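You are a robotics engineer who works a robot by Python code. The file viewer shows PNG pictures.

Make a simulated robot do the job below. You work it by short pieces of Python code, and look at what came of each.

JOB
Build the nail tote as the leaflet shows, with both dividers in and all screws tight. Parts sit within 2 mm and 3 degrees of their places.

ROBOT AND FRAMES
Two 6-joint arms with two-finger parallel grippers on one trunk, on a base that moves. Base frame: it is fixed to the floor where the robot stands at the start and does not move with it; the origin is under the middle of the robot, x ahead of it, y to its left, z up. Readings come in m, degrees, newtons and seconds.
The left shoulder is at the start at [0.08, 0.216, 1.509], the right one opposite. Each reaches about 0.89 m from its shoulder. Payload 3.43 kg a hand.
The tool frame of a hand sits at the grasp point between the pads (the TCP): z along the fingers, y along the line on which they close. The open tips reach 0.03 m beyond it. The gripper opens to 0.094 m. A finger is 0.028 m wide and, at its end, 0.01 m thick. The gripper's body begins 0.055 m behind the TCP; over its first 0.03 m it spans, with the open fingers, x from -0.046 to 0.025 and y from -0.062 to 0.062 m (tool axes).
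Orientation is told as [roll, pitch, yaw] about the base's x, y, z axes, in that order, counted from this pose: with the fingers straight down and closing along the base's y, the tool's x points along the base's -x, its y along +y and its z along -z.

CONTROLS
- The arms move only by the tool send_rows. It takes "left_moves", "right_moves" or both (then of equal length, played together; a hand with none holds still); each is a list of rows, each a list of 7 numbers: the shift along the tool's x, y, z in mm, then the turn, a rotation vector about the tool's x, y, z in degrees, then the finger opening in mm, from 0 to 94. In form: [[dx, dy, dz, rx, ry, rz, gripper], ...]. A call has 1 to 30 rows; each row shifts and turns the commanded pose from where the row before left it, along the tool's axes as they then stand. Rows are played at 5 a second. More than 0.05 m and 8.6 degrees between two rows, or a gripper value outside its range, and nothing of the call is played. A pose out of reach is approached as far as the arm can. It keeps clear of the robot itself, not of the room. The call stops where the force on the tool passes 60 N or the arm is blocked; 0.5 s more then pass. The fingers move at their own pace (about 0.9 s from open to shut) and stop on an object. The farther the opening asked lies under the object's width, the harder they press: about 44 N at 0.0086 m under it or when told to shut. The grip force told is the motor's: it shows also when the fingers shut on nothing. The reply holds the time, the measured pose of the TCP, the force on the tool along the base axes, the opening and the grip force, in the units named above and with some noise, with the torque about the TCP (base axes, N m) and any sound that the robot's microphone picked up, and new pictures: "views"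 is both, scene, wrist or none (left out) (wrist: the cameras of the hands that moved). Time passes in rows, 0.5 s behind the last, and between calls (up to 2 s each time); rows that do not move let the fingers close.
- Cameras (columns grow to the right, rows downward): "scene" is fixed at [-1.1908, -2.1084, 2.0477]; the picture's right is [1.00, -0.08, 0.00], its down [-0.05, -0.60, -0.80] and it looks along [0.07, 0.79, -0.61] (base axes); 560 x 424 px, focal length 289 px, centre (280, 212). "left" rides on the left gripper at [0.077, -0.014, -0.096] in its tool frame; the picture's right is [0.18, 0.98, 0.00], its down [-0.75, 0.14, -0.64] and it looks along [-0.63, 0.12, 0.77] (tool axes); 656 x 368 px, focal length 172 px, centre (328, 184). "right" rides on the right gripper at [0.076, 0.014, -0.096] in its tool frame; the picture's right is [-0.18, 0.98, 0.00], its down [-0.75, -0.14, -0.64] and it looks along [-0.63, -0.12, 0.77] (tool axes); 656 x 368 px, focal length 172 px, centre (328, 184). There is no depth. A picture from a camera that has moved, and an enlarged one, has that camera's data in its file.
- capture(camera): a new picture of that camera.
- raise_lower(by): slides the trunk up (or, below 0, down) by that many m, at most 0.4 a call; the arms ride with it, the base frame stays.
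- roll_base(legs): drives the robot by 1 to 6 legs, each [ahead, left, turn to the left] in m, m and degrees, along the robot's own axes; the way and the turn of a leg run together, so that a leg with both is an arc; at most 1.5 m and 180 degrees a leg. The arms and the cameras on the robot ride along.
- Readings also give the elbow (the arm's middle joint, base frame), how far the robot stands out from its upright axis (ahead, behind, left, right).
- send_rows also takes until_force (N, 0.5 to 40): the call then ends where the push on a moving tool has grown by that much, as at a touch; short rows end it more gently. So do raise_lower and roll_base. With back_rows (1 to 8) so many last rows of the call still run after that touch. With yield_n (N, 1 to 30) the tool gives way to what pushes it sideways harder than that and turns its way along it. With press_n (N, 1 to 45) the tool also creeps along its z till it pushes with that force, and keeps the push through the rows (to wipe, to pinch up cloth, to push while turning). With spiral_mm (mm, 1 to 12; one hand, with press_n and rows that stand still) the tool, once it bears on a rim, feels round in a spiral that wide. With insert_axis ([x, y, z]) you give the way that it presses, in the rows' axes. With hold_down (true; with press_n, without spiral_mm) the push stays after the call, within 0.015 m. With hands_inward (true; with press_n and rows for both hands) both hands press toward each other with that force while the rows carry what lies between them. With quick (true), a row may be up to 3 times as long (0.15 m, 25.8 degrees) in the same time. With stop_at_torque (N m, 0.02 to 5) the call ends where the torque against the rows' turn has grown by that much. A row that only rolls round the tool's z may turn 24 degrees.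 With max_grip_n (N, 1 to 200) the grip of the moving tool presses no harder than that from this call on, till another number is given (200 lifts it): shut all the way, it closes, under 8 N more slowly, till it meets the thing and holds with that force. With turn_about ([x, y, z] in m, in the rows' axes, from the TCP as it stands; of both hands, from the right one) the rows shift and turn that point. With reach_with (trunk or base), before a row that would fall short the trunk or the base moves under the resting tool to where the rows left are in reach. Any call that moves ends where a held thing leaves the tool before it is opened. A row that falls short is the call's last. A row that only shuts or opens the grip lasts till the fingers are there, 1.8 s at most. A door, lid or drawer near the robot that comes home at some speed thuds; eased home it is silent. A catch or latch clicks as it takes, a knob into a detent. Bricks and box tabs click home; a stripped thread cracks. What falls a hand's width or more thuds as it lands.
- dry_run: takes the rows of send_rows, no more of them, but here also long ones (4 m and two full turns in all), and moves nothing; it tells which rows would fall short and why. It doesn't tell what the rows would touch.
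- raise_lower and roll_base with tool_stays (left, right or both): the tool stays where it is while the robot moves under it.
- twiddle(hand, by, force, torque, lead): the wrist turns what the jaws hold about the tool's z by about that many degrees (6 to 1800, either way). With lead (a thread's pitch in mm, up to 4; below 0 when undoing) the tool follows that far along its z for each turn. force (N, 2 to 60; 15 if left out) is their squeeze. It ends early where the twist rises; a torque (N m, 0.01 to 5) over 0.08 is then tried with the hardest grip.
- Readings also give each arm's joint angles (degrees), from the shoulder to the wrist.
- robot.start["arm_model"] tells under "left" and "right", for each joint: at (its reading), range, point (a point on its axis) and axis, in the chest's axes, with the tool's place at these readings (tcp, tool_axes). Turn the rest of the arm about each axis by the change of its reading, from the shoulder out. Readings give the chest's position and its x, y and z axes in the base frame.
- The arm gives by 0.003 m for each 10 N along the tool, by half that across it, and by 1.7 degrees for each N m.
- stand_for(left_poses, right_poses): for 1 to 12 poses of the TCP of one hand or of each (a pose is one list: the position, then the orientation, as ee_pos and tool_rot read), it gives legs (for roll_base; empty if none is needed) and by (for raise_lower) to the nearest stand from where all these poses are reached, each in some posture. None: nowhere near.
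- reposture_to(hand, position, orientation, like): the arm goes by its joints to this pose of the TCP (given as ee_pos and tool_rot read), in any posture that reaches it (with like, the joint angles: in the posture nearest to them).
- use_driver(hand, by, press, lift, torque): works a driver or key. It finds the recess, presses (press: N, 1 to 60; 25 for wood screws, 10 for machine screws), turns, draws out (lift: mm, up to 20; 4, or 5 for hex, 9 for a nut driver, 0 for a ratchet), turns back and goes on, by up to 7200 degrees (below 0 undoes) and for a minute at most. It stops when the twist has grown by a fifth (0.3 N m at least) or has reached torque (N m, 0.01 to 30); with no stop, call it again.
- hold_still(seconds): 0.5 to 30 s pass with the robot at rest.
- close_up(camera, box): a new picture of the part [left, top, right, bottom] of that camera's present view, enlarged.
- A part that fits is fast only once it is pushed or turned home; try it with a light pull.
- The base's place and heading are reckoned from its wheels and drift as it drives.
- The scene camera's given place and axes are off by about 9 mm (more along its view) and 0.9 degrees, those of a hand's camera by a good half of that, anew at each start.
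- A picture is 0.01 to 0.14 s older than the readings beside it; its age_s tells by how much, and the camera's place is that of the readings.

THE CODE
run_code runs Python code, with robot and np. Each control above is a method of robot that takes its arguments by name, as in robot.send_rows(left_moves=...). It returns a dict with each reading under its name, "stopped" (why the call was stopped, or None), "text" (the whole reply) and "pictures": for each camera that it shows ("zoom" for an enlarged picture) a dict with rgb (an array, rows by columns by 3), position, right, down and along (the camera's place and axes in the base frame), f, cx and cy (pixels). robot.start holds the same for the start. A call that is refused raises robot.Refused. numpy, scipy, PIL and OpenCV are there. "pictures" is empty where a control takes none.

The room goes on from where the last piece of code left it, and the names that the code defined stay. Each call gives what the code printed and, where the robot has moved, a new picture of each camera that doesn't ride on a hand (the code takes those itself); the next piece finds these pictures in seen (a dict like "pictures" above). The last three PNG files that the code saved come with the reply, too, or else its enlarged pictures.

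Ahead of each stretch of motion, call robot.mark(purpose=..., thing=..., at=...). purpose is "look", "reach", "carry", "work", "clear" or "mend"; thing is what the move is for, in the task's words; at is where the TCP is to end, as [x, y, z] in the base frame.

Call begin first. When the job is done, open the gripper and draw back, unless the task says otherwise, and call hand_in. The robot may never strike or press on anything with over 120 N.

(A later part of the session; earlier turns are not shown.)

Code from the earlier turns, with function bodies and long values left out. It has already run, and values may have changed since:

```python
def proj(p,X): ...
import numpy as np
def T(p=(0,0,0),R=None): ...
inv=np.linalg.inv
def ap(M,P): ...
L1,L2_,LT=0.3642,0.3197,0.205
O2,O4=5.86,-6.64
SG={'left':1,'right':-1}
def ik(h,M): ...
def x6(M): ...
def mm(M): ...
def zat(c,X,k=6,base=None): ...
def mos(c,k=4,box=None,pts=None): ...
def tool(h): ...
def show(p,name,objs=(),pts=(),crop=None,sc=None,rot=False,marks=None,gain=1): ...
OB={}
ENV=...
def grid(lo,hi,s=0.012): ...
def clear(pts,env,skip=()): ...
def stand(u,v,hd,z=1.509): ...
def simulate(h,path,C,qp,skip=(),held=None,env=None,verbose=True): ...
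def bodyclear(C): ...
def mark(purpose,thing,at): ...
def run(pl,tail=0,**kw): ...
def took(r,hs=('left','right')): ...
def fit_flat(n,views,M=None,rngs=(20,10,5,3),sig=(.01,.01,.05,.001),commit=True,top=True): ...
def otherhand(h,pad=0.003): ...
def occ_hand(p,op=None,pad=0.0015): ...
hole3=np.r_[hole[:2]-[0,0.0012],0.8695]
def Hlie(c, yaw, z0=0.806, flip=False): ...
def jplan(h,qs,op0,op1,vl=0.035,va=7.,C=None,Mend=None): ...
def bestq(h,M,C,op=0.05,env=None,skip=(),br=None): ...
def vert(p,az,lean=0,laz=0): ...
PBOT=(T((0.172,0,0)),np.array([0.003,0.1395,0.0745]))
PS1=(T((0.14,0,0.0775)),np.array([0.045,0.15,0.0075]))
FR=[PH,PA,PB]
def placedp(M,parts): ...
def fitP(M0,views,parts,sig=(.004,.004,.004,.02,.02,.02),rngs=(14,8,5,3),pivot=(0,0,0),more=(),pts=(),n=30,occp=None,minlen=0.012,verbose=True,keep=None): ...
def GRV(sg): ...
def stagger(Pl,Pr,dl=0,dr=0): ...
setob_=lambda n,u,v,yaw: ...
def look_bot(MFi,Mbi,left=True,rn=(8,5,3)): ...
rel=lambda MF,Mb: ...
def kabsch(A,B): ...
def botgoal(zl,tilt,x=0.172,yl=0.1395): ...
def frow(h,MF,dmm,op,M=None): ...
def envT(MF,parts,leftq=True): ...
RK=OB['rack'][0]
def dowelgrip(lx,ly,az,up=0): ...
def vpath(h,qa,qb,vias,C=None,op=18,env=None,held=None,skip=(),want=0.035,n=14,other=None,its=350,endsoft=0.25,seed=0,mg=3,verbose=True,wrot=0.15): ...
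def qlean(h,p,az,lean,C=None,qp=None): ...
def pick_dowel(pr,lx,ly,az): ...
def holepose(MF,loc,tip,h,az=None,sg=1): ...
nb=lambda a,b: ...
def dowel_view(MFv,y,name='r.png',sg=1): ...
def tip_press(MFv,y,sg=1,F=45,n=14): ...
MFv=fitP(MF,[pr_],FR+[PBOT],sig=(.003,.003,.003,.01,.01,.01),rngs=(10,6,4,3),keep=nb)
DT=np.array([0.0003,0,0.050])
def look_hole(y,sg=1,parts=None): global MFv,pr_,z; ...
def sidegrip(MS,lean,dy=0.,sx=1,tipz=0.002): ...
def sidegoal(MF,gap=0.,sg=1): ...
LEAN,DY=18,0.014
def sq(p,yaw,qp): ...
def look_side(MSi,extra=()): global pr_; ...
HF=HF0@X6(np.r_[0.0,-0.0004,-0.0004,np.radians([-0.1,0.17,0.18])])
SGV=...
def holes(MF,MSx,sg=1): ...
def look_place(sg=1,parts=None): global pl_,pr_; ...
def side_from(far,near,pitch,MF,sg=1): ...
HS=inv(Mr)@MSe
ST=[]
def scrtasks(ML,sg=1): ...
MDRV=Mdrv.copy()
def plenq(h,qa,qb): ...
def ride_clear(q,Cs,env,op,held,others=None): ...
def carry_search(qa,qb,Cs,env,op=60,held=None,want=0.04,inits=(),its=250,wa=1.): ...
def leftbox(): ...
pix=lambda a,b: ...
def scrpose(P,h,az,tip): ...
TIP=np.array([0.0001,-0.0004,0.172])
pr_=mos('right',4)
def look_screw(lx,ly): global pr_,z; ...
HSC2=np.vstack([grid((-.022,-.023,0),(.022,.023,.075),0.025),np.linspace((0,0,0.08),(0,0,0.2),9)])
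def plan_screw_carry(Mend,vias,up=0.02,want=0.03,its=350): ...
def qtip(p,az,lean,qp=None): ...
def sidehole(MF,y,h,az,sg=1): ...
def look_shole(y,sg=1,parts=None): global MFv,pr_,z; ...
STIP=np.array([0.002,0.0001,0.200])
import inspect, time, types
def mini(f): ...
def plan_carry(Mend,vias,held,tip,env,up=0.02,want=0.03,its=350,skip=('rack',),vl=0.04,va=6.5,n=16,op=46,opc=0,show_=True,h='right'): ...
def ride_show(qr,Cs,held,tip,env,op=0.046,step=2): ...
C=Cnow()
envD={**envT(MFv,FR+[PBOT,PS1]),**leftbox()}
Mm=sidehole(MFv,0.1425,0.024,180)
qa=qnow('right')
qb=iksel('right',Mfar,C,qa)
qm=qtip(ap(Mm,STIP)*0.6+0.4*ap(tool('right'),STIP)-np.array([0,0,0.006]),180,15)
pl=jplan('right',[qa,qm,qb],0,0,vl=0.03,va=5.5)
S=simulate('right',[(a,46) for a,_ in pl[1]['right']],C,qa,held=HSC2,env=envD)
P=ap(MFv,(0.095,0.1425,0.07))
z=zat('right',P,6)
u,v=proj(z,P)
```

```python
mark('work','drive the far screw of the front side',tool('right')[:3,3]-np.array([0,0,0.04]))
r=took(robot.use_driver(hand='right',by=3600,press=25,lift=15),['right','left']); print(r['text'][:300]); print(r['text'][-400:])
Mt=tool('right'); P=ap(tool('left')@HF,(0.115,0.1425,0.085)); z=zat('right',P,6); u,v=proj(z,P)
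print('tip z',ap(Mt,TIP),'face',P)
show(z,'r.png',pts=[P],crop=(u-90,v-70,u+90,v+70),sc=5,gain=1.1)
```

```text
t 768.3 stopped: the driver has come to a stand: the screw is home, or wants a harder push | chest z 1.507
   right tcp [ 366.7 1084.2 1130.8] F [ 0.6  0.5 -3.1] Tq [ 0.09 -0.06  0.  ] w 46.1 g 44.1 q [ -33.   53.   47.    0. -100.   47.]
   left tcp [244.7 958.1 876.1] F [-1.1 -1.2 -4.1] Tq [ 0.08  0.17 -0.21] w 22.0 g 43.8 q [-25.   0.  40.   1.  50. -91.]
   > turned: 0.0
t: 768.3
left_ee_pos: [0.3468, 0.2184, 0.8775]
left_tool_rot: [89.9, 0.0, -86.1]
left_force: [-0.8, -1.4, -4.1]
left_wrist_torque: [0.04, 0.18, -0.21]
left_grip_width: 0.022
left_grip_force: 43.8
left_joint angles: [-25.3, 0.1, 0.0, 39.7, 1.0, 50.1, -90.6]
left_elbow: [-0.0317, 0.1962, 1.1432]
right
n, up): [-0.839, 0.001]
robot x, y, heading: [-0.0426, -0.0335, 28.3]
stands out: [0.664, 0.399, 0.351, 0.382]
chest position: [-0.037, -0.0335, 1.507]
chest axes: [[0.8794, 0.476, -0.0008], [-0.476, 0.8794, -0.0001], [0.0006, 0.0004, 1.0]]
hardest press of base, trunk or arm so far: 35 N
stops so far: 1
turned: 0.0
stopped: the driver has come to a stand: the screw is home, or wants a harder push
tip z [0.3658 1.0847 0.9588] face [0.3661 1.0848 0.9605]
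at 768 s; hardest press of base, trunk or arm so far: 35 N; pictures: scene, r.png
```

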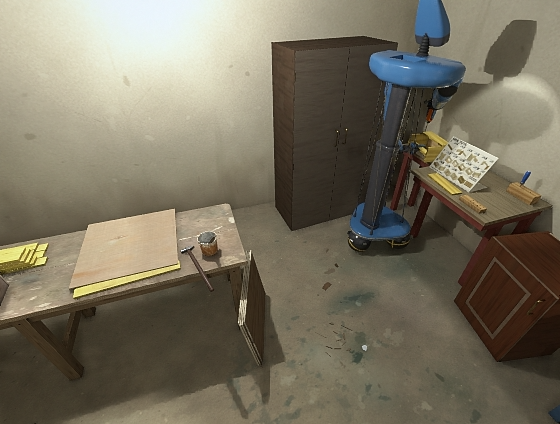

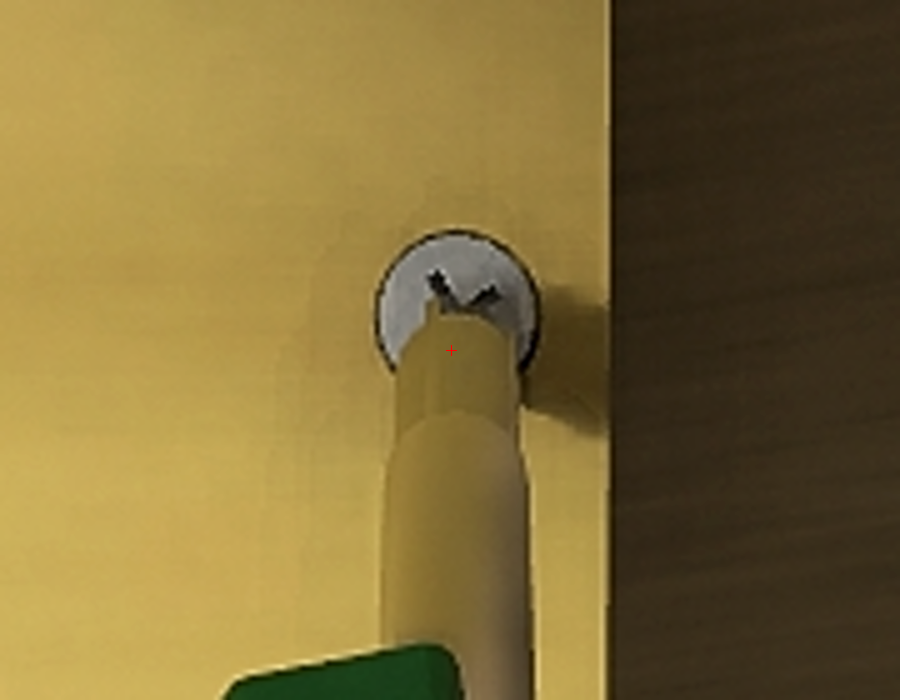

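```python
pr_=mos('right',4); Mt=tool('right')
pr_['occ']=occ_hand(pr_)+otherhand('left')+[(Mt@T((0,0,0.03)),np.array([0.025,0.026,0.09])),(Mt@T((0,0,0.15)),np.array([0.005,0.005,0.03]))]
MFv=fitP(tool('left')@HF,[pr_],FR+[PS1],(0.003,0.003,0.003,0.01,0.01,0.01),(10,6,4,3))
print(mm(MFv), mm(tool('left')@HF))
pr_['occ']=pr_['occ']+placedp(MFv,FR+[PS1,PBOT])
D1=fit_flat('div1',[pr_],commit=False,rngs=(12,8,5,3)); D2=fit_flat('div2',[pr_],commit=False,rngs=(12,8,5,3))
show(pr_,'l.png',objs=placedp(MFv,FR+[PS1])+[(D1,OB['div1'][1]),(D2,OB['div2'][1]),OB['bench2']],crop=(300,0,1800,800))
print(ST[:3],len(ST))
```

```text
fit n 552 median px 0.10 inliers 0.90
  delta [-0.91 -0.34  0.7   0.08  0.21  0.42] sd [0.01 0.03 0.04 0.02 0.01 0.01] 
[229.6  960.98 876.82   0.03   0.42  -8.27] [230.55 961.18 876.12  -0.07   0.22  -8.69]
fit n 51 median px 0.09 inliers 0.96
div1 [ 336.95 1082.42  801.95    0.      0.     22.  ] moved [ 2.91 -0.9  -0.48 -1.24] sd [0.04 0.08 0.05 0.46]
fit n 54 median px 0.06 inliers 0.94
div2 [311.11 869.81 801.6    0.     0.    -0.51] moved [ 3.52 -5.76 -0.34 -1.47] sd [0.04 0.2  0.06 0.53]
[(-0.33, 0.5, -35, 1.415), (-0.33, 0.5, -30, 1.415), (-0.33, 0.5, -25, 1.415)] 3001
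at 768 s; hardest press of base, trunk or arm so far: 35 N; pictures: l.png
```

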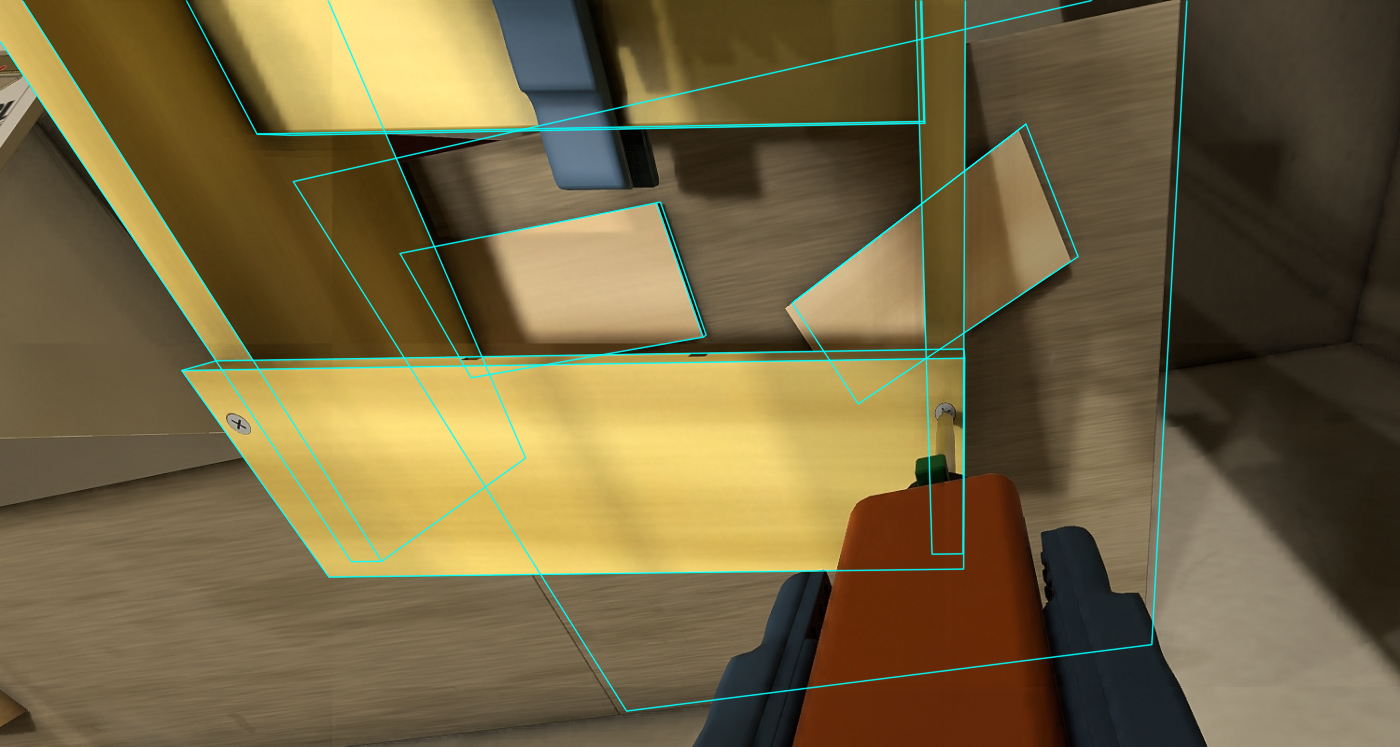

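```python
OB['div1']=(T(D1[:3,3]*[1,1,0]+[0,-0.002,0.803],D1[:3,:3]),OB['div1'][1]); OB['div2']=(T(D2[:3,3]*[1,1,0]+[0,0,0.803],D2[:3,:3]),OB['div2'][1])
from scipy.interpolate import RegularGridInterpolator as RGI
rr=np.arange(0.05,0.70,0.005); dd=np.arange(-0.70,0.05,0.005)
TQ=np.full((len(rr),len(dd),3),np.nan)
C00=stand(0,0,0,1.5)
for i,r_ in enumerate(rr):
    for j,d_ in enumerate(dd):
        if np.hypot(r_,d_)>0.69: continue
        M=vert((0.0797+r_,-0.2156,1.5+d_-LT),180)
        s=[q for q in ik('right',inv(C00)@M) if abs(q[0])<5 and q[2]>-5 and abs(q[3])<5]
        if s:
            q=max(s,key=lambda q:q[2]); TQ[i,j]=q[1],q[2],q[4]
fQ=RGI((rr,dd),TQ,bounds_error=False,fill_value=np.nan)
print(fQ([[0.63,-0.14]]), DT, L1, O2)
STA=np.array([(u,v,hd,z) for u in np.arange(-0.33,-0.11,0.015) for v in np.arange(0.50,0.88,0.015) for hd in range(-35,40,5) for z in (1.507,)])
okb=np.array([bodyclear(stand(*s))[0] for s in STA]); STA=STA[okb>0.02]; print(len(STA))
def shoulder(S,h):
    a=np.radians(S[:,2]); s=SG[h]
    return np.c_[S[:,0]+0.0797*np.cos(a)-s*0.2156*np.sin(a),S[:,1]+0.0797*np.sin(a)+s*0.2156*np.cos(a)]
def vmargin(S,h,W,zt,vertical=True):
    d=np.array(W[:2])-shoulder(S,h); r=np.hypot(*d.T); dz=W[2]-zt+0*r
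    q1=SG[h]*((np.degrees(np.arctan2(d[:,1],d[:,0]))-S[:,2]+180)%360-180)
    Q=fQ(np.c_[r,dz]); rr_=L1*np.sin(np.radians(Q[:,0]+O2)); y=0.2156+rr_*np.sin(np.radians(q1)); x=0.0797+rr_*np.cos(np.radians(q1))
    e=np.where(x<0.085,y,0.14+np.hypot(np.maximum(y-0.14,0),x-0.085))
    m=np.min([q1+54,107-q1,Q[:,0]+66,147-Q[:,1],(e-0.178)*400,(0.675-np.hypot(r,dz))*400]+([Q[:,2]+115] if vertical else []),0)
    return np.nan_to_num(m,nan=-99)
```

```text
[[  53.5541   51.2347 -104.7888]] [0.0003 0.     0.05  ] 0.3642 5.86
4952
at 768 s; hardest press of base, trunk or arm so far: 35 N; pictures: none, as the robot has not moved
```

```python
from scipy.spatial import ConvexHull
def rectpts(M,hs,s=0.004):
    g=np.array([(a,b,0) for a in np.linspace(-hs[0],hs[0],int(2*hs[0]/s)+1) for b in np.linspace(-hs[1],hs[1],int(2*hs[1]/s)+1)]); return ap(M,g)
DVP=np.vstack([rectpts(*OB['div1']),rectpts(*OB['div2'])])
def support(ML):
    L=ap(inv(ML),DVP); k=(L[:,0]>0.095)&(L[:,0]<0.185)&(abs(L[:,1])<0.15)
    if k.sum()==0:
        dx=np.maximum(0.095-L[:,0],L[:,0]-0.185); dy=abs(L[:,1])-0.15
        return 'bench',np.maximum(dx,dy).min()
    if k.sum()<20: return 'bad',-1
    try: H=ConvexHull(L[k,:2]).equations
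    except Exception: return 'bad',-1
    pts=np.array([(x,y) for x in (0.115,0.15) for y in (-0.1425,0.1425)])
    return 'div',-(pts@H[:,:2].T+H[:,2]).max()
ZTS=(1.507,1.48,1.45,1.415,1.38)
def feas(ML):
    Wl=ap(ML,(0.0144-LT,0,0)); out={}
    ys=sorted((-0.1425,0.1425),key=lambda y:ap(ML,(0,y,0))[1])
    lm={zt:vmargin(STA,'left',Wl,zt,False) for zt in ZTS}
    def tk(P,hs): return np.array([np.min([lm[zt]]+[vmargin(STA,'right',P+np.array([0,0,h+LT]),zt) for h in hs],0) for zt in ZTS])
    for nm_,y in zip('nf',ys):
        out['d'+nm_]=tk(ap(ML,(0.15,y,-0.07)),(0.062,0.028))
        out['s'+nm_]=tk(ap(ML,(0.115,y,-0.085)),(0.21,0.168))
    out['rd']=tk(ap(RK,(-0.015,-0.015,0.0295)),(0.02,0.055))
    out['rs']=tk(ap(RK,(0,-0.015,0.0255)),(0.168,0.2))
    return out
def bestof(F,*ks):
    m=np.min([F[k] for k in ks],0); i,j=np.unravel_index(m.argmax(),m.shape); return round(m[i,j],1),tuple(np.round(STA[j,:3],3))+(ZTS[i],)
t0=time.time(); res=[]
for yaw in (-15,-10,-5,0,5,10,15,20):
    for cu in np.arange(0.17,0.38,0.01):
        for cv in (0.90,0.92,0.94,0.96,0.98):
            ML=Hlie((cu,cv),yaw,0.821,True); ty,s=support(ML)
            if ty=='bench':
                if not 0.004<s<0.02: continue
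                ML=Hlie((cu,cv),yaw,0.815,True)
            elif s<-0.012: continue
            cl=min(clear({'f':(ap(ML@a,grid(-h,h,0.03)),0.0)},{k:ENV[k] for k in('leaf','wall')})[0] for a,h in FR)
            if cl<0.02: continue
            F=feas(ML)
            res.append(((round(cu,2),cv,yaw),ty,round(s,3),[bestof(F,*k)[0] for k in (('dn','df','rd'),('dn','rd'),('df','rd'),('sn','sf'),('sn','rs'),('sf',),('sf','rs'))]))
print(time.time()-t0,len(res))
for x in res: print(x[0][0],x[0][1:],x[1],x[2],[float(a) for a in x[3]])
```

```text
8.118018388748169 102
0.2 (0.96, -15) div -0.012 [3.8, 15.3, 13.8, -17.2, 8.1, 8.0, 7.8]
0.2 (0.98, -15) div -0.009 [3.5, 15.4, 13.1, -18.1, 8.0, 8.1, 8.1]
0.21 (0.96, -15) div -0.012 [3.9, 15.2, 13.2, -17.2, 8.1, 8.1, 8.1]
0.29 (0.92, -15) bench 0.012 [2.4, 16.0, 10.7, -14.8, 8.2, 8.2, 7.8]
0.29 (0.94, -15) bench 0.007 [2.3, 15.6, 9.5, -15.4, 8.1, 7.7, 7.7]
0.3 (0.94, -15) bench 0.016 [-0.2, 15.2, 9.4, -15.4, 8.0, 8.3, 7.8]
0.3 (0.96, -15) bench 0.011 [-1.6, 15.1, 9.3, -16.3, 8.4, 7.4, 7.4]
0.3 (0.98, -15) bench 0.009 [-1.7, 15.2, 4.9, -16.8, 7.9, 7.1, 6.2]
0.31 (0.98, -15) bench 0.017 [-2.5, 15.2, 4.1, -17.2, 7.9, 7.2, 6.4]
0.18 (0.96, -10) div -0.01 [4.0, 15.2, 13.3, -15.6, 8.0, 8.1, 7.9]
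0.18 (0.98, -10) div -0.01 [3.8, 15.1, 12.4, -16.1, 8.0, 8.1, 7.9]
0.19 (0.96, -10) div -0.002 [4.3, 15.3, 12.4, -15.7, 8.1, 8.1, 8.1]
0.19 (0.98, -10) div -0.0 [3.9, 15.1, 12.9, -16.6, 7.7, 7.9, 7.9]
0.2 (0.96, -10) div -0.002 [4.2, 15.1, 12.2, -15.6, 8.0, 8.1, 7.7]
0.2 (0.98, -10) div -0.006 [3.9, 15.2, 11.9, -16.5, 7.8, 8.1, 8.1]
0.21 (0.96, -10) div -0.008 [4.0, 15.2, 11.7, -15.6, 8.0, 8.0, 7.9]
0.29 (0.92, -10) bench 0.01 [3.2, 17.9, 10.0, -13.1, 8.3, 8.4, 8.0]
0.29 (0.94, -10) bench 0.007 [1.7, 16.9, 9.6, -13.8, 8.4, 7.7, 7.7]
0.3 (0.92, -10) bench 0.02 [3.0, 16.6, 10.2, -12.6, 8.4, 7.8, 7.7]
0.3 (0.94, -10) bench 0.016 [0.0, 16.4, 8.9, -13.7, 8.4, 8.1, 7.8]
0.3 (0.96, -10) bench 0.013 [-0.7, 16.5, 8.8, -14.7, 8.1, 7.2, 6.9]
0.3 (0.98, -10) bench 0.009 [-2.3, 15.7, 4.1, -15.2, 8.0, 7.1, 6.0]
0.31 (0.98, -10) bench 0.019 [-2.5, 15.9, 4.1, -15.7, 8.1, 7.1, 6.4]
0.17 (0.94, -5) div -0.01 [4.8, 16.5, 11.8, -12.9, 7.9, 8.1, 7.7]
0.17 (0.96, -5) div -0.006 [4.4, 16.2, 11.9, -14.0, 7.9, 8.1, 7.9]
0.17 (0.98, -5) div -0.007 [4.1, 15.5, 11.8, -14.9, 8.1, 8.1, 8.1]
0.18 (0.94, -5) div -0.01 [4.6, 17.0, 11.2, -12.9, 8.0, 8.1, 8.1]
0.18 (0.96, -5) div 0.004 [4.7, 16.2, 11.9, -13.9, 8.0, 8.0, 7.8]
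0.18 (0.98, -5) div 0.003 [4.1, 15.5, 12.0, -14.4, 7.6, 8.1, 8.0]
0.19 (0.94, -5) div -0.01 [4.9, 17.1, 11.9, -12.4, 8.1, 8.0, 7.7]
0.19 (0.96, -5) div 0.006 [4.5, 16.0, 11.2, -13.4, 8.0, 8.1, 8.1]
0.19 (0.98, -5) div 0.006 [4.3, 15.6, 11.6, -14.9, 7.9, 7.9, 7.8]
0.2 (0.94, -5) div -0.01 [5.2, 17.2, 11.4, -12.9, 8.0, 8.1, 7.7]
0.2 (0.96, -5) div 0.006 [4.8, 16.8, 11.9, -14.0, 8.0, 8.1, 7.9]
0.2 (0.98, -5) div -0.002 [2.5, 15.8, 11.0, -14.9, 8.1, 8.1, 8.1]
0.21 (0.94, -5) div -0.01 [5.0, 17.0, 11.0, -12.9, 8.1, 8.1, 8.0]
0.21 (0.96, -5) div -0.004 [4.7, 17.0, 11.2, -13.9, 8.0, 8.0, 7.8]
0.21 (0.98, -5) div -0.011 [2.2, 15.7, 11.7, -14.4, 7.6, 8.1, 7.9]
0.3 (0.92, -5) bench 0.01 [3.0, 16.1, 8.1, -10.9, 8.2, 7.7, 7.4]
0.3 (0.94, -5) bench 0.008 [1.3, 16.1, 8.8, -12.0, 8.2, 8.3, 7.8]
0.3 (0.96, -5) bench 0.006 [0.4, 16.0, 8.4, -13.0, 8.2, 7.2, 7.0]
0.3 (0.98, -5) bench 0.005 [-2.5, 16.1, 4.1, -13.6, 8.4, 7.2, 6.2]
0.31 (0.92, -5) bench 0.02 [1.9, 16.1, 7.3, -11.4, 8.3, 7.2, 7.1]
0.31 (0.94, -5) bench 0.018 [0.9, 15.8, 8.4, -12.6, 8.0, 7.5, 7.5]
0.31 (0.96, -5) bench 0.016 [-0.8, 16.1, 5.5, -12.6, 8.2, 6.6, 6.4]
0.31 (0.98, -5) bench 0.015 [-2.5, 15.8, 3.9, -14.1, 8.4, 7.0, 6.4]
0.17 (0.96, 0) div -0.006 [4.7, 17.4, 10.7, -12.2, 8.1, 8.1, 7.8]
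0.17 (0.98, 0) div 0.001 [4.6, 16.9, 11.4, -12.2, 7.8, 8.1, 8.1]
0.18 (0.94, 0) div -0.003 [5.0, 17.5, 10.0, -11.1, 8.1, 8.1, 8.0]
0.18 (0.96, 0) div 0.004 [4.6, 16.9, 10.7, -12.1, 7.7, 8.1, 8.1]
0.18 (0.98, 0) div 0.006 [4.6, 17.2, 10.3, -12.7, 8.0, 8.1, 7.9]
0.19 (0.94, 0) div 0.002 [4.8, 17.4, 10.7, -11.0, 8.1, 8.1, 7.7]
0.19 (0.96, 0) div 0.004 [4.9, 17.2, 10.1, -11.7, 7.9, 8.0, 8.0]
0.19 (0.98, 0) div 0.004 [3.5, 16.6, 10.2, -12.6, 8.0, 8.1, 7.6]
0.2 (0.94, 0) div -0.007 [4.8, 17.1, 9.6, -10.5, 8.1, 8.1, 8.1]
0.2 (0.96, 0) div -0.006 [4.0, 17.4, 10.3, -12.2, 8.1, 8.1, 7.8]
0.2 (0.98, 0) div -0.006 [2.5, 17.1, 10.1, -12.2, 7.8, 8.1, 8.1]
0.31 (0.9, 0) bench 0.01 [2.3, 16.1, 5.8, -7.7, 8.4, 7.2, 6.2]
0.31 (0.92, 0) bench 0.01 [2.2, 15.9, 6.3, -9.0, 8.1, 7.0, 6.7]
0.31 (0.94, 0) bench 0.01 [2.2, 16.1, 6.1, -10.2, 8.1, 7.2, 6.2]
0.31 (0.96, 0) bench 0.01 [-0.7, 16.0, 5.6, -10.9, 8.3, 7.2, 5.9]
0.31 (0.98, 0) bench 0.01 [-2.3, 15.9, 3.9, -11.8, 8.3, 6.6, 6.4]
0.17 (0.98, 5) div -0.007 [3.0, 17.3, 9.5, -11.4, 8.0, 8.0, 7.9]
0.18 (0.94, 5) div -0.011 [3.3, 17.5, 9.2, -8.6, 8.1, 8.1, 7.5]
0.18 (0.96, 5) div -0.004 [3.2, 17.4, 8.8, -9.3, 7.9, 7.9, 7.7]
0.18 (0.98, 5) div 0.001 [2.7, 17.3, 9.8, -11.0, 8.1, 8.1, 8.1]
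0.19 (0.92, 5) div -0.01 [2.9, 17.2, 8.1, -7.3, 7.9, 8.1, 7.6]
0.19 (0.94, 5) div -0.008 [3.1, 17.5, 8.8, -8.1, 8.0, 8.0, 7.7]
0.19 (0.96, 5) div -0.008 [3.6, 17.5, 9.6, -9.9, 8.1, 8.0, 7.8]
0.19 (0.98, 5) div -0.008 [2.7, 17.2, 9.1, -10.9, 7.8, 8.1, 7.9]
0.31 (0.96, 5) bench 0.005 [0.2, 15.9, 6.1, -9.1, 8.3, 7.2, 5.8]
0.31 (0.98, 5) bench 0.007 [-0.8, 15.9, 4.1, -10.0, 8.0, 6.0, 6.0]
0.32 (0.9, 5) bench 0.01 [1.7, 15.6, 4.1, -5.8, 8.2, 6.6, 5.0]
0.32 (0.92, 5) bench 0.012 [1.7, 15.9, 4.8, -7.1, 8.2, 7.2, 5.5]
0.32 (0.94, 5) bench 0.013 [2.0, 16.1, 4.1, -7.9, 8.2, 6.8, 5.7]
0.32 (0.96, 5) bench 0.015 [-0.4, 15.6, 4.1, -9.0, 8.3, 6.6, 5.5]
0.32 (0.98, 5) bench 0.017 [-2.5, 15.7, 1.5, -10.6, 8.1, 6.4, 6.4]
0.33 (0.9, 5) bench 0.02 [1.8, 14.5, 4.2, -6.5, 8.2, 7.2, 5.0]
0.18 (0.98, 10) div -0.011 [3.6, 17.5, 8.1, -8.4, 8.0, 8.0, 7.7]
0.31 (0.98, 10) bench 0.004 [0.8, 14.6, 4.1, -8.2, 8.0, 7.1, 5.5]
0.32 (0.94, 10) bench 0.007 [1.5, 14.1, 3.3, -5.2, 8.0, 6.5, 5.1]
0.32 (0.96, 10) bench 0.011 [1.2, 14.1, 4.3, -7.1, 8.2, 6.9, 5.8]
0.32 (0.98, 10) bench 0.014 [-1.7, 14.3, 2.4, -8.0, 8.1, 5.9, 5.9]
0.33 (0.9, 10) bench 0.01 [2.0, 14.1, 3.0, -2.4, 7.3, 6.5, 4.8]
0.33 (0.92, 10) bench 0.014 [2.1, 13.9, 3.5, -3.9, 8.0, 6.9, 4.9]
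0.33 (0.94, 10) bench 0.017 [2.2, 14.2, 3.0, -5.9, 8.0, 5.9, 5.1]
0.34 (0.9, 10) bench 0.02 [1.5, 13.6, 2.9, -3.1, 8.0, 5.9, 5.0]
0.32 (0.96, 15) bench 0.007 [1.2, 12.3, 2.9, -3.2, 7.4, 6.2, 4.9]
0.32 (0.98, 15) bench 0.012 [-0.3, 12.4, 2.6, -6.2, 7.8, 6.0, 5.5]
0.33 (0.92, 15) bench 0.006 [1.6, 12.1, 2.7, -1.9, 7.3, 5.9, 5.0]
0.33 (0.94, 15) bench 0.011 [1.3, 12.3, 2.8, -1.9, 7.7, 5.9, 5.1]
0.33 (0.96, 15) bench 0.016 [1.9, 12.1, 2.9, -3.9, 8.1, 6.1, 5.5]
0.34 (0.9, 15) bench 0.01 [2.2, 11.7, 2.7, -0.7, 7.1, 5.7, 3.9]
0.34 (0.92, 15) bench 0.016 [2.1, 12.0, 2.5, -2.0, 7.6, 5.8, 4.6]
0.32 (0.98, 20) bench 0.01 [1.6, 11.4, 2.1, -2.2, 7.5, 6.0, 5.0]
0.33 (0.94, 20) bench 0.006 [2.4, 10.9, 2.4, -1.1, 6.9, 6.0, 3.7]
0.33 (0.96, 20) bench 0.013 [1.5, 11.1, 2.2, -0.9, 7.9, 5.7, 4.4]
0.33 (0.98, 20) bench 0.02 [1.7, 10.3, 2.9, -2.9, 8.3, 5.9, 5.3]
0.34 (0.92, 20) bench 0.008 [2.0, 9.6, 2.0, 0.1, 5.7, 5.8, 4.6]
0.34 (0.94, 20) bench 0.015 [2.4, 9.4, 2.4, -1.5, 6.4, 5.4, 4.3]
0.35 (0.9, 20) bench 0.011 [2.1, 8.6, 2.1, 1.0, 5.7, 5.8, 3.0]
0.35 (0.92, 20) bench 0.018 [2.4, 8.6, 2.4, 0.2, 5.6, 6.0, 3.7]
at 768 s; hardest press of base, trunk or arm so far: 35 N; pictures: none, as the robot has not moved
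```

```python
for f_ in [sidegrip,sidegoal,look_side,look_place,side_from,holes,SGV,GRV,dowelgrip,pick_dowel,look_hole,dowel_view,tip_press,sq]:
    mini(f_)
print(LEAN,DY,mm(HS))
```

```text
## sidegrip (MS, lean, dy=0.0, sx=1, tipz=0.002)
   MS None 3 s2 1 t2 [] =>y DN np .cos + NULL|self D + NULL lean (1) (1) * y np .sin + NULL|self D + NULL lean (1) (1) * - =>z ap + NULL MS 0 dy -0.0075 tipz + 0.014 abs + NULL np .sin + NULL|self D + NULL lean (1) (1) (1) * + l3 (2) =>P
   TP + NULL P, z 0.03 * - z, sx y * (3) RET
## sidegoal (MF, gap=0.0, sg=1)
   MF T + NULL 0.14 0 sg 0.0775 gap + * t3 sg 0 bool(>) J Rz + NULL 180 (1) (2) @ RET Ry + NULL 180 (1) (2) @ RET
## look_side (MSi, extra=())
   mos + NULL 'right' 4 (2) =>pr_ occ_hand + NULL pr_ (1) list + NULL extra (1) + pr_ 'occ' => pr_ 'WO' [] pr_ 'toolO' [] @ =>Mt
   fitP + NULL MSi pr_ l1 I4 hsS t2 l1 (0.003, 0.001, 0.002, 0.003, 0.003, 0.01) (12, 7, 4, 3) ('sig', 'rngs') (5) =>MSv print + NULL 'tool in side' mm + NULL inv + NULL MSv (1) Mt @ (1) (2) pop_to MSv, Mt t2 RET
## look_place (sg=1, parts=None)
   mos + NULL 'right' 4 (2) =>pr_ mos + NULL 'left' 4 (2) =>pl_ pr_ 'WO' [] pr_ 'toolO' [] @ =>Mr pl_ 'WO' [] pl_ 'toolO' [] @ =>Ml, Ml HF @ =>MF, Mr HS @ =>MSk
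   print + NULL 'kin  ' holes + NULL MF, MSk sg (3) 'tilt' mm + NULL inv + NULL sidegoal + NULL MF 0 sg (3) (1) MSk @ (1) 3 None binary (4) pop_to
   occ_hand + NULL pl_ (1) otherhand + NULL 'right' (1) + MF np .array + NULL|self hsH (1) 0.0002 + t2 l1 + pl_ 'occ' =>
   fitP + NULL MSk pl_ l1 I4 hsS t2 l1 (0.002, 0.002, 0.002, 0.005, 0.005, 0.005) (10, 6, 4, 3) SGV ('sig', 'rngs', 'more') (6) =>MSl print + NULL 'left ' holes + NULL MF, MSl sg (3) (2) pop_to
   show + NULL pl_ 'l.png' MSl hsS t2 l1 (1350, 0, 2250, 1000) 0.9 G 'marks' [] id + NULL pl_ (1) [] 1.3 ('objs', 'crop', 'sc', 'marks', 'gain') (7) pop_to
   occ_hand + NULL pr_ (1) otherhand + NULL 'left' (1) + MSk hsS 0.001 + t2 l1 + pr_ 'occ' =>
   fitP + NULL MF pr_ l1 I4 np .array + NULL|self hsH (1) l0 (0.0004, 0, 0.0004) list_e - t2 PA PB l3 (0.001, 0.001, 0.0007, 0.003, 0.003, 0.003) (8, 5, 3) ('sig', 'rngs') (5) =>MFr print + NULL 'right' holes + NULL MFr, MSk sg (3) (2) pop_to
   show + NULL pr_ 'r.png' placedp + NULL MFr FR (2) (1400, 0, 2200, 900) 1 G 'marks' [] id + NULL pr_ (1) [] 1.2 ('objs', 'crop', 'sc', 'marks', 'gain') (7) pop_to
   MF, MSk MSl, MFr Mr t5 RET
## side_from (far, near, pitch, MF, sg=1)
   sidegoal + NULL I4 0 sg (3) =>G0 np .array + NULL|self 0.15 0.1425 sg * 0.07 sg * l3 (1) np .array + NULL|self far (1) 1000 / + =>f np .array + NULL|self 0.15 -0.1425 sg * 0.07 sg * l3 (1) np .array + NULL|self near (1) 1000 / + =>n
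   unit + NULL n, f - (1) =>y, G0 None 3 s2 None 3 s2 t2 [] Ry + NULL pitch (1) @ None None s2 2 t2 [] =>z0 unit + NULL z0, y y, z0 @ * - (1) =>z np .stack + NULL|self np .cross + NULL|self y, z (2) y, z l3 1 (2) =>R, MF T + NULL f, n + 2 / R l0 (-0.01, 0, -0.0075) list_e @ - R (2) @ RET
## holes (MF, MSx, sg=1)
   np .round + NULL|self ap + NULL inv + NULL MF (1) MSx @ l0 (-0.01, -0.1425, -0.0075) list_e l0 (-0.01, 0.1425, -0.0075) list_e l2 (2) 0.15 0.1425 sg * 0.07 sg * l3 0.15 -0.1425 sg * 0.07 sg * l3 l2 - 1000 * 1 (2) .tolist + NULL|self (0) RET
Traceback (most recent call last):
  File "code313", line 3, in <module>
    mini(f_)
    ~~~~^^^^
  File "code289", line 5, in mini
    for ins in dis.get_instructions(f):
               ~~~~~~~~~~~~~~~~~~~~^^^
TypeError: don't know how to disassemble list objects
at 768 s; hardest press of base, trunk or arm so far: 35 N; pictures: none, as the robot has not moved
```

```python
print(SGV)
for f_ in [GRV,dowelgrip,pick_dowel,look_hole,dowel_view,tip_press,sq,fitP]:
    mini(f_)
print(LEAN,DY,mm(HS))
```

```text
[(array([-0.0354, -0.14  , -0.0075]), array([-0.0354, -0.07  , -0.0075])), (array([-0.0354, -0.07  , -0.0075]), array([-0.0354,  0.    , -0.0075])), (array([-0.0354,  0.    , -0.0075]), array([-0.0354,  0.07  , -0.0075])), (array([-0.0354,  0.07  , -0.0075]), array([-0.0354,  0.14  , -0.0075])), (array([-0.0285, -0.14  , -0.0075]), array([-0.0285, -0.07  , -0.0075])), (array([-0.0285, -0.07  , -0.0075]), array([-0.0285,  0.    , -0.0075])), (array([-0.0285,  0.    , -0.0075]), array([-0.0285,  0.07  , -0.0075])), (array([-0.0285,  0.07  , -0.0075]), array([-0.0285,  0.14  , -0.0075])), (array([-0.025 , -0.0485, -0.0075]), array([ 0.045 , -0.0485, -0.0075])), (array([-0.025 , -0.0415, -0.0075]), array([ 0.045 , -0.0415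, -0.0075])), (array([-0.025 ,  0.0415, -0.0075]), array([ 0.045 ,  0.0415, -0.0075])), (array([-0.025 ,  0.0485, -0.0075]), array([ 0.045 ,  0.0485, -0.0075]))]
## GRV (sg)
   (0.1685, 0.1754) get_it x z0 swap l0 swap get_it for_it =>x (-0.07, 0) get_it get_it for_it =>z0 np .array + NULL|self x, sg 0.13499 * z0 l3 (1) np .array + NULL|self x, sg 0.13499 * z0 0.07 + l3 (1) t2 list_a J end_fo pop_to J end_fo pop_to swap =>z0 =>x RET swap pop_to swap =>z0 =>x rerais
## dowelgrip (lx, ly, az, up=0)
   vert + NULL ap + NULL RK lx, ly 0.0495 up + l3 (2) az (2) RET
## pick_dowel (pr, lx, ly, az)
   fit_flat + NULL 'rack' pr l1 False False (10, 6, 4, 3) (0.004, 0.004, 0.01, 0.001) ('commit', 'top', 'rngs', 'sig') (6) =>Mr, pr 'WO' [] pr 'toolO' [] @ =>Mt
   ap + NULL Mr, lx ly 0.0295 l3 (2) =>top zat + NULL 'right' top 6 (3) =>z proj + NULL z, top (2) unpack =>u, v show + NULL z 'r.png' top ap + NULL Mr, lx ly 0.0155 l3 (2) l2 u 120 - v 110 - u 120 + v 70 + t4 4 ('pts', 'crop', 'sc') (5) pop_to
   print + NULL 'top in tool' np .round + NULL|self ap + NULL inv + NULL Mt (1) top (2) 1000 * 1 (2) (2) pop_to vert + NULL top l0 (0, 0, 0.02) list_e + az (2) Mt t2 RET
## look_hole (y, sg=1, parts=None)
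   mos + NULL 'right' 4 (2) =>pr_ occ_hand + NULL pr_ (1) otherhand + NULL 'left' (1) + pr_ 'occ' => tool + NULL 'left' (1) HF @ =>MF
   fitP + NULL MF pr_ l1 parts copy to_boo J pop_to FR PBOT l1 + (0.003, 0.003, 0.003, 0.01, 0.01, 0.01) (14, 8, 5, 3) nb ('sig', 'rngs', 'keep') (6) =>MFv show + NULL pr_ 'l.png' placedp + NULL MFv FR (2) ('objs',) (3) pop_to
   ap + NULL MFv 0.15 y 0.07 sg * l3 (2) =>hole zat + NULL 'right' hole 6 (3) =>z z 'WO' [] z 'toolO' [] @ =>Mt proj + NULL z hole (2) unpack =>u, v
   np .arange + NULL|self 0 6.2 np .pi 4 / (3) get_it a swap l0 swap get_it for_it =>a, hole MFv None 3 s2 None 3 s2 t2 [] 0.004 np .cos + NULL|self a (1) * 0.004 np .sin + NULL|self a (1) * 0 l3 @ + list_a J end_fo pop_to =>ring =>a swap =>a rerais
   show + NULL z 'r.png' ring ap + NULL Mt DT l0 (0.003, 0, 0) list_e + (2) l1 + u 120 - v 70 - u 120 + v 130 + t4 4 1.6 ('pts', 'crop', 'sc', 'gain') (6) pop_to ap + NULL inv + NULL Mt (1) hole (2) 1000 * =>t
   print + NULL 'hole in tool' np .round + NULL|self t 1 (2) 'axis' np .round + NULL|self np .degrees + NULL|self Mt None 3 s2 None 3 s2 t2 [] .T MFv None 3 s2 2 t2 [] @ (1) None 2 binary 2 (2) (4) pop_to t RET swap pop_to
## dowel_view (MFv, y, name='r.png', sg=1)
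   ap + NULL MFv 0.15 y 0.07 sg * l3 (2) =>hole zat + NULL 'right' hole 6 (3) =>z proj + NULL z, hole (2) unpack =>u, v
   show + NULL z, name (0, 0.01, 0.015, 0.02) get_it h swap l0 swap get_it for_it =>h ap + NULL MFv 0.15 y, sg 0.07 h + * l3 (2) list_a J end_fo pop_to swap =>h u 120 - v 70 - u 120 + v 130 + t4 4 1.5 ('pts', 'crop', 'sc', 'gain') (6) pop_to z RET swap pop_to swap =>h rerais
## tip_press (MFv, y, sg=1, F=45, n=14)
   tool + NULL 'right' (1) =>Mt ap + NULL inv + NULL Mt (1) ap + NULL MFv 0.15 y, sg 0.088 * l3 (2) (2) =>t print + NULL 'top in tool' np .round + NULL|self t 1000 * 1 (2) (2) pop_to
   mark + NULL 'work' 'dowel' ap + NULL MFv 0.15 y, sg 0.11 * l3 (2) (3) pop_to
   rows + NULL 'right' np .clip + NULL|self t 0 [] 1000 * -2 2 (3) -7.5 np .clip + NULL|self t 1 [] 1000 * -1.5 1.5 (3) + 0 0 0 0 6 l7 l0 (0, 0, 2, 0, 0, 0, 6) list_e l2 (2) pop_to
   tool + NULL 'right' (1) (2, 3) [] =>z0
   rows + NULL 'right' l0 (0, 0, 0, 0, 0, 0, 6) list_e l1 n * F ('press_n',) (3) pop_to print + NULL 'moved' z0 tool + NULL 'right' (1) (2, 3) [] - 1000 * (2) pop_to took + NULL G 'r' [] 'left' l1 (2) pop_to return
## sq (p, yaw, qp)
   iksel + NULL 'right' T + NULL p Rz + NULL yaw (1) (2) inv + NULL HS (1) @ C qp (4) RET
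## fitP (M0, views, parts, sig=(0.004, 0.004, 0.004, 0.02, 0.02, 0.02), rngs=(14, 8, 5, 3), pivot=(0, 0, 0), more=(), pts=(), n=30, occp=None, minlen=0.012, verbose=True, keep=None)
   T + NULL pivot (1) =>Pv M0 Pv t2 <c> make_f set_fu =>Mx
   views get_it p e swap l0 swap get_it for_it =>p part_edges + NULL M0 parts, p (3) get_it e swap l0 swap get_it for_it =>e np .linalg .norm + NULL|self e 0 [] e 1 [] - (1) minlen bool(>) J J keep J keep e (0) to_boo J J e list_a J end_fo pop_to swap =>e list + NULL more (1) + list_a J end_fo pop_to swap =>e =>p =>EL swap =>e rerais swap pop_to swap =>e =>p rerais
   occp J parts J occp =>occp
   EL Mx occp views t4 <c> make_f set_fu =>model
   len + NULL pts (1) to_boo J Mx pts t2 <c> make_f set_fu J None =>ex
   fit + NULL model np .zeros + NULL|self 6 (1) sig, rngs n ex verbose ('n', 'extra', 'verbose') (7) unpack =>x =>sd
   verbose to_boo J print + NULL '  delta' mm + NULL X6 + NULL x (1) (1) 'sd' np .round + NULL|self sd np .r_ 1000 l1 3 * 57.3 l1 3 * t2 [] * 2 (2) ex to_boo J np .round + NULL|self ex x (1) 0.3 * 1 (2) J '' (5) pop_to
   Mx x (1) RET swap pop_to
18 0.014 [ -14.36    0.44   35.66 -117.42 -117.37   18.84]
at 768 s; hardest press of base, trunk or arm so far: 35 N; pictures: none, as the robot has not moved
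```

```python
def topst(F,ks,n=60):
    m=np.min([F[k] for k in ks],0); idx_=np.argsort(-m,axis=None)[:n]
    return [(m.flat[k],tuple(np.round(STA[k%m.shape[1],:3],3))+(ZTS[k//m.shape[1]],)) for k in idx_]
MS1=OB['side1'][0]
for c,yaw in [((0.293,0.925),-10),((0.29,0.915),-10),((0.298,0.915),-5),((0.286,0.92),-15)]:
    ML=Hlie(c,yaw,0.815,True); print(c,yaw,support(ML))
    F=feas(ML); e=envT(ML,FR+[PBOT,PS1]); e2={k:v for k,v in e.items() if k!='side1'}
    for m,s in topst(F,('dn','df','rd'),5):
        Cs=stand(*s); out=[]
        for y in (0.1425,-0.1425):
            b=[bestq('right',holepose(ML,(0.15,y,-0.07),DT,h,100,-1),Cs,0.018,e,br=-1) for h in (0.012,-0.022)]
            out.append((round(min(x[1] for x in b),1),min(x[2] for x in b)) if all(b) else None)
        sp=[]
        for lean in (0,10,18,25):
            bp=bestq('right',sidegrip(MS1,-lean,0,1),Cs,0.094,e2,br=-1) or bestq('right',sidegrip(MS1,-lean,0,-1),Cs,0.094,e2,br=-1)
            Gs=sidegoal(ML,0.012,-1)
            bq=[bestq('right',sidegrip(Gs,-lean,0,sx),Cs,0.094,e2,br=-1) for sx in (1,-1)]
            sp.append((lean,None if not bp else round(bp[1]),[None if not x else round(x[1]) for x in bq]))
        print('  ',round(m,1),[float(a) for a in s],round(bodyclear(Cs)[0],3),out,sp)
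    print('   screws',bestof(F,'sn','rs'),bestof(F,'sf','rs'))
```

```text
(0.293, 0.925) -10 ('bench', np.float64(0.01208827045517924))
   3.5 [-0.15, 0.875, 15.0, 1.48] 0.024 [(3.5, (-0.002, ('fing', 't2'))), (22.5, (-0.0023, ('fing', 't3')))] [(0, None, [11, 11]), (10, 0, [8, 8]), (18, 12, [6, 6]), (25, 13, [5, 5])]
   3.4 [-0.165, 0.86, 20.0, 1.48] 0.028 [(3.4, (-0.002, ('fing', 't2'))), (22.7, (-0.0023, ('fing', 't3')))] [(0, None, [11, 11]), (10, None, [8, 8]), (18, 11, [6, 6]), (25, 12, [5, 5])]
   0.5 [-0.21, 0.86, 25.0, 1.45] 0.03 [(0.5, (-0.002, ('fing', 't2'))), (21.1, (-0.0023, ('fing', 't3')))] [(0, None, [8, 8]), (10, 6, [5, 5]), (18, 13, [4, 4]), (25, 8, [4, 4])]
   0.5 [-0.165, 0.845, 20.0, 1.48] 0.027 [(3.6, (-0.002, ('fing', 't2'))), (25.0, (-0.0023, ('fing', 't3')))] [(0, None, [12, 12]), (10, None, [8, 8]), (18, 5, [7, 7]), (25, 13, [6, 6])]
   0.1 [-0.18, 0.875, 15.0, 1.45] 0.026 [(0.7, (-0.002, ('fing', 't2'))), (23.0, (-0.0023, ('fing', 't3')))] [(0, None, [9, 9]), (10, 3, [6, 6]), (18, 13, [5, 5]), (25, 8, [4, 4])]
   screws (np.float64(8.3), (np.float64(-0.195), np.float64(0.845), np.float64(-30.0), 1.507)) (np.float64(7.7), (np.float64(-0.135), np.float64(0.86), np.float64(0.0), 1.507))
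(0.29, 0.915) -10 ('bench', np.float64(0.010870328972811927))
   3.3 [-0.165, 0.845, 20.0, 1.48] 0.027 [(3.3, (-0.002, ('fing', 't2'))), (22.9, (-0.0023, ('fing', 't3')))] [(0, None, [11, 11]), (10, None, [7, 7]), (18, 5, [6, 6]), (25, 13, [5, 5])]
   3.2 [-0.165, 0.86, 20.0, 1.48] 0.028 [(3.2, (-0.002, ('fing', 't2'))), (20.9, (-0.0023, ('fing', 't3')))] [(0, None, [10, 10]), (10, None, [7, 7]), (18, 11, [5, 5]), (25, 12, [4, 4])]
   3.1 [-0.15, 0.875, 15.0, 1.48] 0.024 [(3.2, (-0.002, ('fing', 't2'))), (20.7, (-0.0023, ('fing', 't3')))] [(0, None, [10, 10]), (10, 0, [7, 7]), (18, 12, [5, 5]), (25, 13, [4, 4])]
   2.6 [-0.165, 0.875, 15.0, 1.48] 0.027 [(4.2, (-0.002, ('fing', 't2'))), (23.5, (-0.0023, ('fing', 't3')))] [(0, None, [12, 12]), (10, 3, [8, 8]), (18, 14, [7, 7]), (25, 13, [6, 6])]
   0.7 [-0.18, 0.86, 20.0, 1.48] 0.035 [(4.1, (-0.002, ('fing', 't2'))), (23.7, (-0.0023, ('fing', 't3')))] [(0, None, [12, 12]), (10, 1, [8, 8]), (18, 13, [7, 7]), (25, 13, [6, 6])]
   screws (np.float64(8.1), (np.float64(-0.225), np.float64(0.875), np.float64(-25.0), 1.507)) (np.float64(8.0), (np.float64(-0.135), np.float64(0.875), np.float64(-5.0), 1.507))
(0.298, 0.915) -5 ('bench', np.float64(0.008279189618517507))
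   3.0 [-0.15, 0.875, 15.0, 1.48] 0.024 [(4.8, (-0.002, ('fing', 't2'))), (22.1, (-0.0029, ('fing', 't3')))] [(0, None, [12, 12]), (10, 0, [9, 9]), (18, 12, [7, 7]), (25, 13, [6, 6])]
   1.3 [-0.15, 0.875, 10.0, 1.45] 0.033 [(1.3, (-0.002, ('fing', 't2'))), (21.2, (-0.0029, ('fing', 't3')))] [(0, None, [9, 9]), (10, None, [6, 6]), (18, 8, [5, 5]), (25, 8, [5, 5])]
   1.2 [-0.195, 0.83, 25.0, 1.45] 0.051 [(1.2, (-0.002, ('fing', 't2'))), (22.1, (-0.0029, ('fing', 't3')))] [(0, None, [9, 9]), (10, None, [6, 6]), (18, 4, [5, 5]), (25, 8, [5, 5])]
   1.2 [-0.165, 0.86, 15.0, 1.45] 0.038 [(1.2, (-0.002, ('fing', 't2'))), (21.5, (-0.0029, ('fing', 't3')))] [(0, None, [9, 9]), (10, None, [6, 6]), (18, 6, [5, 5]), (25, 8, [5, 5])]
   1.2 [-0.18, 0.845, 20.0, 1.45] 0.044 [(1.2, (-0.002, ('fing', 't2'))), (21.8, (-0.0029, ('fing', 't3')))] [(0, None, [9, 9]), (10, None, [6, 6]), (18, 5, [5, 5]), (25, 8, [5, 5])]
   screws (np.float64(8.4), (np.float64(-0.165), np.float64(0.875), np.float64(-35.0), 1.507)) (np.float64(7.7), (np.float64(-0.12), np.float64(0.86), np.float64(-5.0), 1.507))
(0.286, 0.92) -15 ('bench', np.float64(0.008134803419821895))
   2.9 [-0.165, 0.875, 15.0, 1.48] 0.027 [(2.9, (-0.002, ('fing', 't2'))), (23.1, (-0.002, ('fing', 't1')))] [(0, None, [11, 11]), (10, 3, [7, 7]), (18, 14, [5, 5]), (25, 13, [4, 4])]
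   2.5 [-0.18, 0.86, 20.0, 1.48] 0.035 [(2.9, (-0.002, ('fing', 't2'))), (23.3, (-0.002, ('fing', 't1')))] [(0, None, [11, 11]), (10, 1, [7, 7]), (18, 13, [5, 5]), (25, 13, [4, 4])]
   2.2 [-0.165, 0.845, 20.0, 1.48] 0.027 [(2.2, (-0.002, ('fing', 't2'))), (22.4, (-0.002, ('fing', 't1')))] [(0, None, [10, 10]), (10, None, [6, 6]), (18, 5, [4, 4]), (25, 13, [3, 3])]
   2.1 [-0.15, 0.875, 15.0, 1.48] 0.024 [(2.1, (-0.002, ('fing', 't2'))), (20.4, (-0.002, ('fing', 't1')))] [(0, None, [10, 10]), (10, 0, [6, 6]), (18, 12, [3, 3]), (25, 13, [2, 2])]
   2.0 [-0.165, 0.86, 20.0, 1.48] 0.028 [(2.0, (-0.002, ('fing', 't2'))), (20.5, (-0.002, ('fing', 't1')))] [(0, None, [10, 10]), (10, None, [6, 6]), (18, 11, [3, 3]), (25, 12, [2, 2])]
   screws (np.float64(8.3), (np.float64(-0.225), np.float64(0.875), np.float64(-30.0), 1.507)) (np.float64(8.2), (np.float64(-0.15), np.float64(0.86), np.float64(0.0), 1.507))
at 768 s; hardest press of base, trunk or arm so far: 35 N; pictures: none, as the robot has not moved
```

```python
print(mm(MDRV),hole3)
def feas2(ML):
    F=feas(ML); Wl=ap(ML,(0.0144-LT,0,0)); lm={zt:vmargin(STA,'left',Wl,zt,False) for zt in ZTS}
    def tk(P,hs): return np.array([np.min([lm[zt]]+[vmargin(STA,'right',P+np.array([0,0,h+LT]),zt) for h in hs],0) for zt in ZTS])
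    F['drv']=tk(MDRV[:3,3],(0,0.012))
    F['side']=tk(ap(ML,(0.14,0,-0.085)),(0.018,0.05))
    F['s1']=tk(MS1[:3,3],(0.025,0.05))
    return F
for c,yaw,z0 in [((0.293,0.925),-10,0.815),((0.296,0.945),-10,0.815),((0.30,0.93),-5,0.815),((0.19,0.96),-5,0.821)]:
    ML=Hlie(c,yaw,z0,True); F=feas2(ML); print(c,yaw,support(ML))
    for ks in [('drv',),('drv','rd'),('drv','dn'),('drv','rd','dn'),('drv','rs'),('drv','side'),('drv','s1'),('dn','rd'),('dn','rd','side','s1'),('df','rd'),('df','side'),('df','side','s1'),('df','side','s1','rd')]:
        b=bestof(F,*ks); print('  ',ks,float(b[0]),[float(a) for a in b[1]])
```

```text
[495.1  102.44 976.     1.89 179.99   0.  ] [0.4927 0.1025 0.8695]
(0.293, 0.925) -10 ('bench', np.float64(0.01208827045517924))
   ('drv',) 17.1 [-0.12, 0.515, 0.0, 1.45]
   ('drv', 'rd') 3.7 [-0.18, 0.62, 25.0, 1.415]
   ('drv', 'dn') 12.3 [-0.18, 0.53, 20.0, 1.415]
   ('drv', 'rd', 'dn') 2.2 [-0.195, 0.605, 25.0, 1.415]
   ('drv', 'rs') -5.3 [-0.165, 0.59, 15.0, 1.48]
   ('drv', 'side') 10.3 [-0.195, 0.59, 35.0, 1.38]
   ('drv', 's1') 15.0 [-0.165, 0.56, 15.0, 1.415]
   ('dn', 'rd') 17.8 [-0.12, 0.815, -15.0, 1.507]
   ('dn', 'rd', 'side', 's1') 6.6 [-0.12, 0.875, -20.0, 1.45]
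   ('df', 'rd') 10.1 [-0.165, 0.86, 15.0, 1.38]
   ('df', 'side') 4.0 [-0.18, 0.86, 20.0, 1.45]
   ('df', 'side', 's1') -0.3 [-0.255, 0.86, 30.0, 1.415]
   ('df', 'side', 's1', 'rd') -0.3 [-0.255, 0.86, 30.0, 1.415]
(0.296, 0.945) -10 ('bench', np.float64(0.011569730160877284))
   ('drv',) 16.2 [-0.12, 0.515, 0.0, 1.45]
   ('drv', 'rd') 3.7 [-0.18, 0.62, 25.0, 1.415]
   ('drv', 'dn') 11.4 [-0.18, 0.56, 20.0, 1.415]
   ('drv', 'rd', 'dn') 2.6 [-0.18, 0.62, 25.0, 1.415]
   ('drv', 'rs') -5.3 [-0.165, 0.59, 15.0, 1.48]
   ('drv', 'side') 8.8 [-0.18, 0.62, 30.0, 1.38]
   ('drv', 's1') 15.0 [-0.165, 0.56, 15.0, 1.415]
   ('dn', 'rd') 16.5 [-0.12, 0.815, -10.0, 1.507]
   ('dn', 'rd', 'side', 's1') 5.7 [-0.27, 0.875, 15.0, 1.415]
   ('df', 'rd') 9.0 [-0.15, 0.875, 15.0, 1.415]
   ('df', 'side') 3.8 [-0.15, 0.875, 15.0, 1.45]
   ('df', 'side', 's1') -0.4 [-0.24, 0.86, 30.0, 1.415]
   ('df', 'side', 's1', 'rd') -1.3 [-0.24, 0.86, 30.0, 1.415]
(0.3, 0.93) -5 ('bench', np.float64(0.008964242873486128))
   ('drv',) 17.1 [-0.12, 0.515, 0.0, 1.45]
   ('drv', 'rd') 3.7 [-0.18, 0.62, 25.0, 1.415]
   ('drv', 'dn') 11.6 [-0.18, 0.545, 25.0, 1.415]
   ('drv', 'rd', 'dn') 3.7 [-0.18, 0.62, 25.0, 1.415]
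   ('drv', 'rs') -5.3 [-0.165, 0.59, 15.0, 1.48]
   ('drv', 'side') 8.1 [-0.18, 0.62, 30.0, 1.38]
   ('drv', 's1') 15.0 [-0.165, 0.56, 15.0, 1.415]
   ('dn', 'rd') 16.1 [-0.12, 0.83, -15.0, 1.48]
   ('dn', 'rd', 'side', 's1') 6.2 [-0.27, 0.875, 15.0, 1.415]
   ('df', 'rd') 8.0 [-0.15, 0.875, 10.0, 1.38]
   ('df', 'side') 4.4 [-0.18, 0.875, 20.0, 1.45]
   ('df', 'side', 's1') -0.4 [-0.24, 0.86, 30.0, 1.415]
   ('df', 'side', 's1', 'rd') -0.9 [-0.255, 0.86, 30.0, 1.38]
(0.19, 0.96) -5 ('div', np.float64(0.0057731317077303335))
   ('drv',) 17.1 [-0.165, 0.53, 20.0, 1.45]
   ('drv', 'rd') 3.7 [-0.18, 0.62, 25.0, 1.415]
   ('drv', 'dn') 13.8 [-0.165, 0.53, 15.0, 1.45]
   ('drv', 'rd', 'dn') 1.4 [-0.18, 0.605, 25.0, 1.45]
   ('drv', 'rs') -5.3 [-0.165, 0.59, 15.0, 1.48]
   ('drv', 'side') 11.0 [-0.18, 0.59, 30.0, 1.415]
   ('drv', 's1') 17.1 [-0.165, 0.53, 20.0, 1.45]
   ('dn', 'rd') 16.0 [-0.225, 0.785, -5.0, 1.507]
   ('dn', 'rd', 'side', 's1') 9.0 [-0.195, 0.845, -10.0, 1.48]
   ('df', 'rd') 11.2 [-0.165, 0.83, 10.0, 1.415]
   ('df', 'side') 7.5 [-0.18, 0.785, 30.0, 1.507]
   ('df', 'side', 's1') 3.7 [-0.285, 0.86, 25.0, 1.45]
   ('df', 'side', 's1', 'rd') 2.9 [-0.24, 0.875, 15.0, 1.45]
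at 768 s; hardest press of base, trunk or arm so far: 35 N; pictures: none, as the robot has not moved
```

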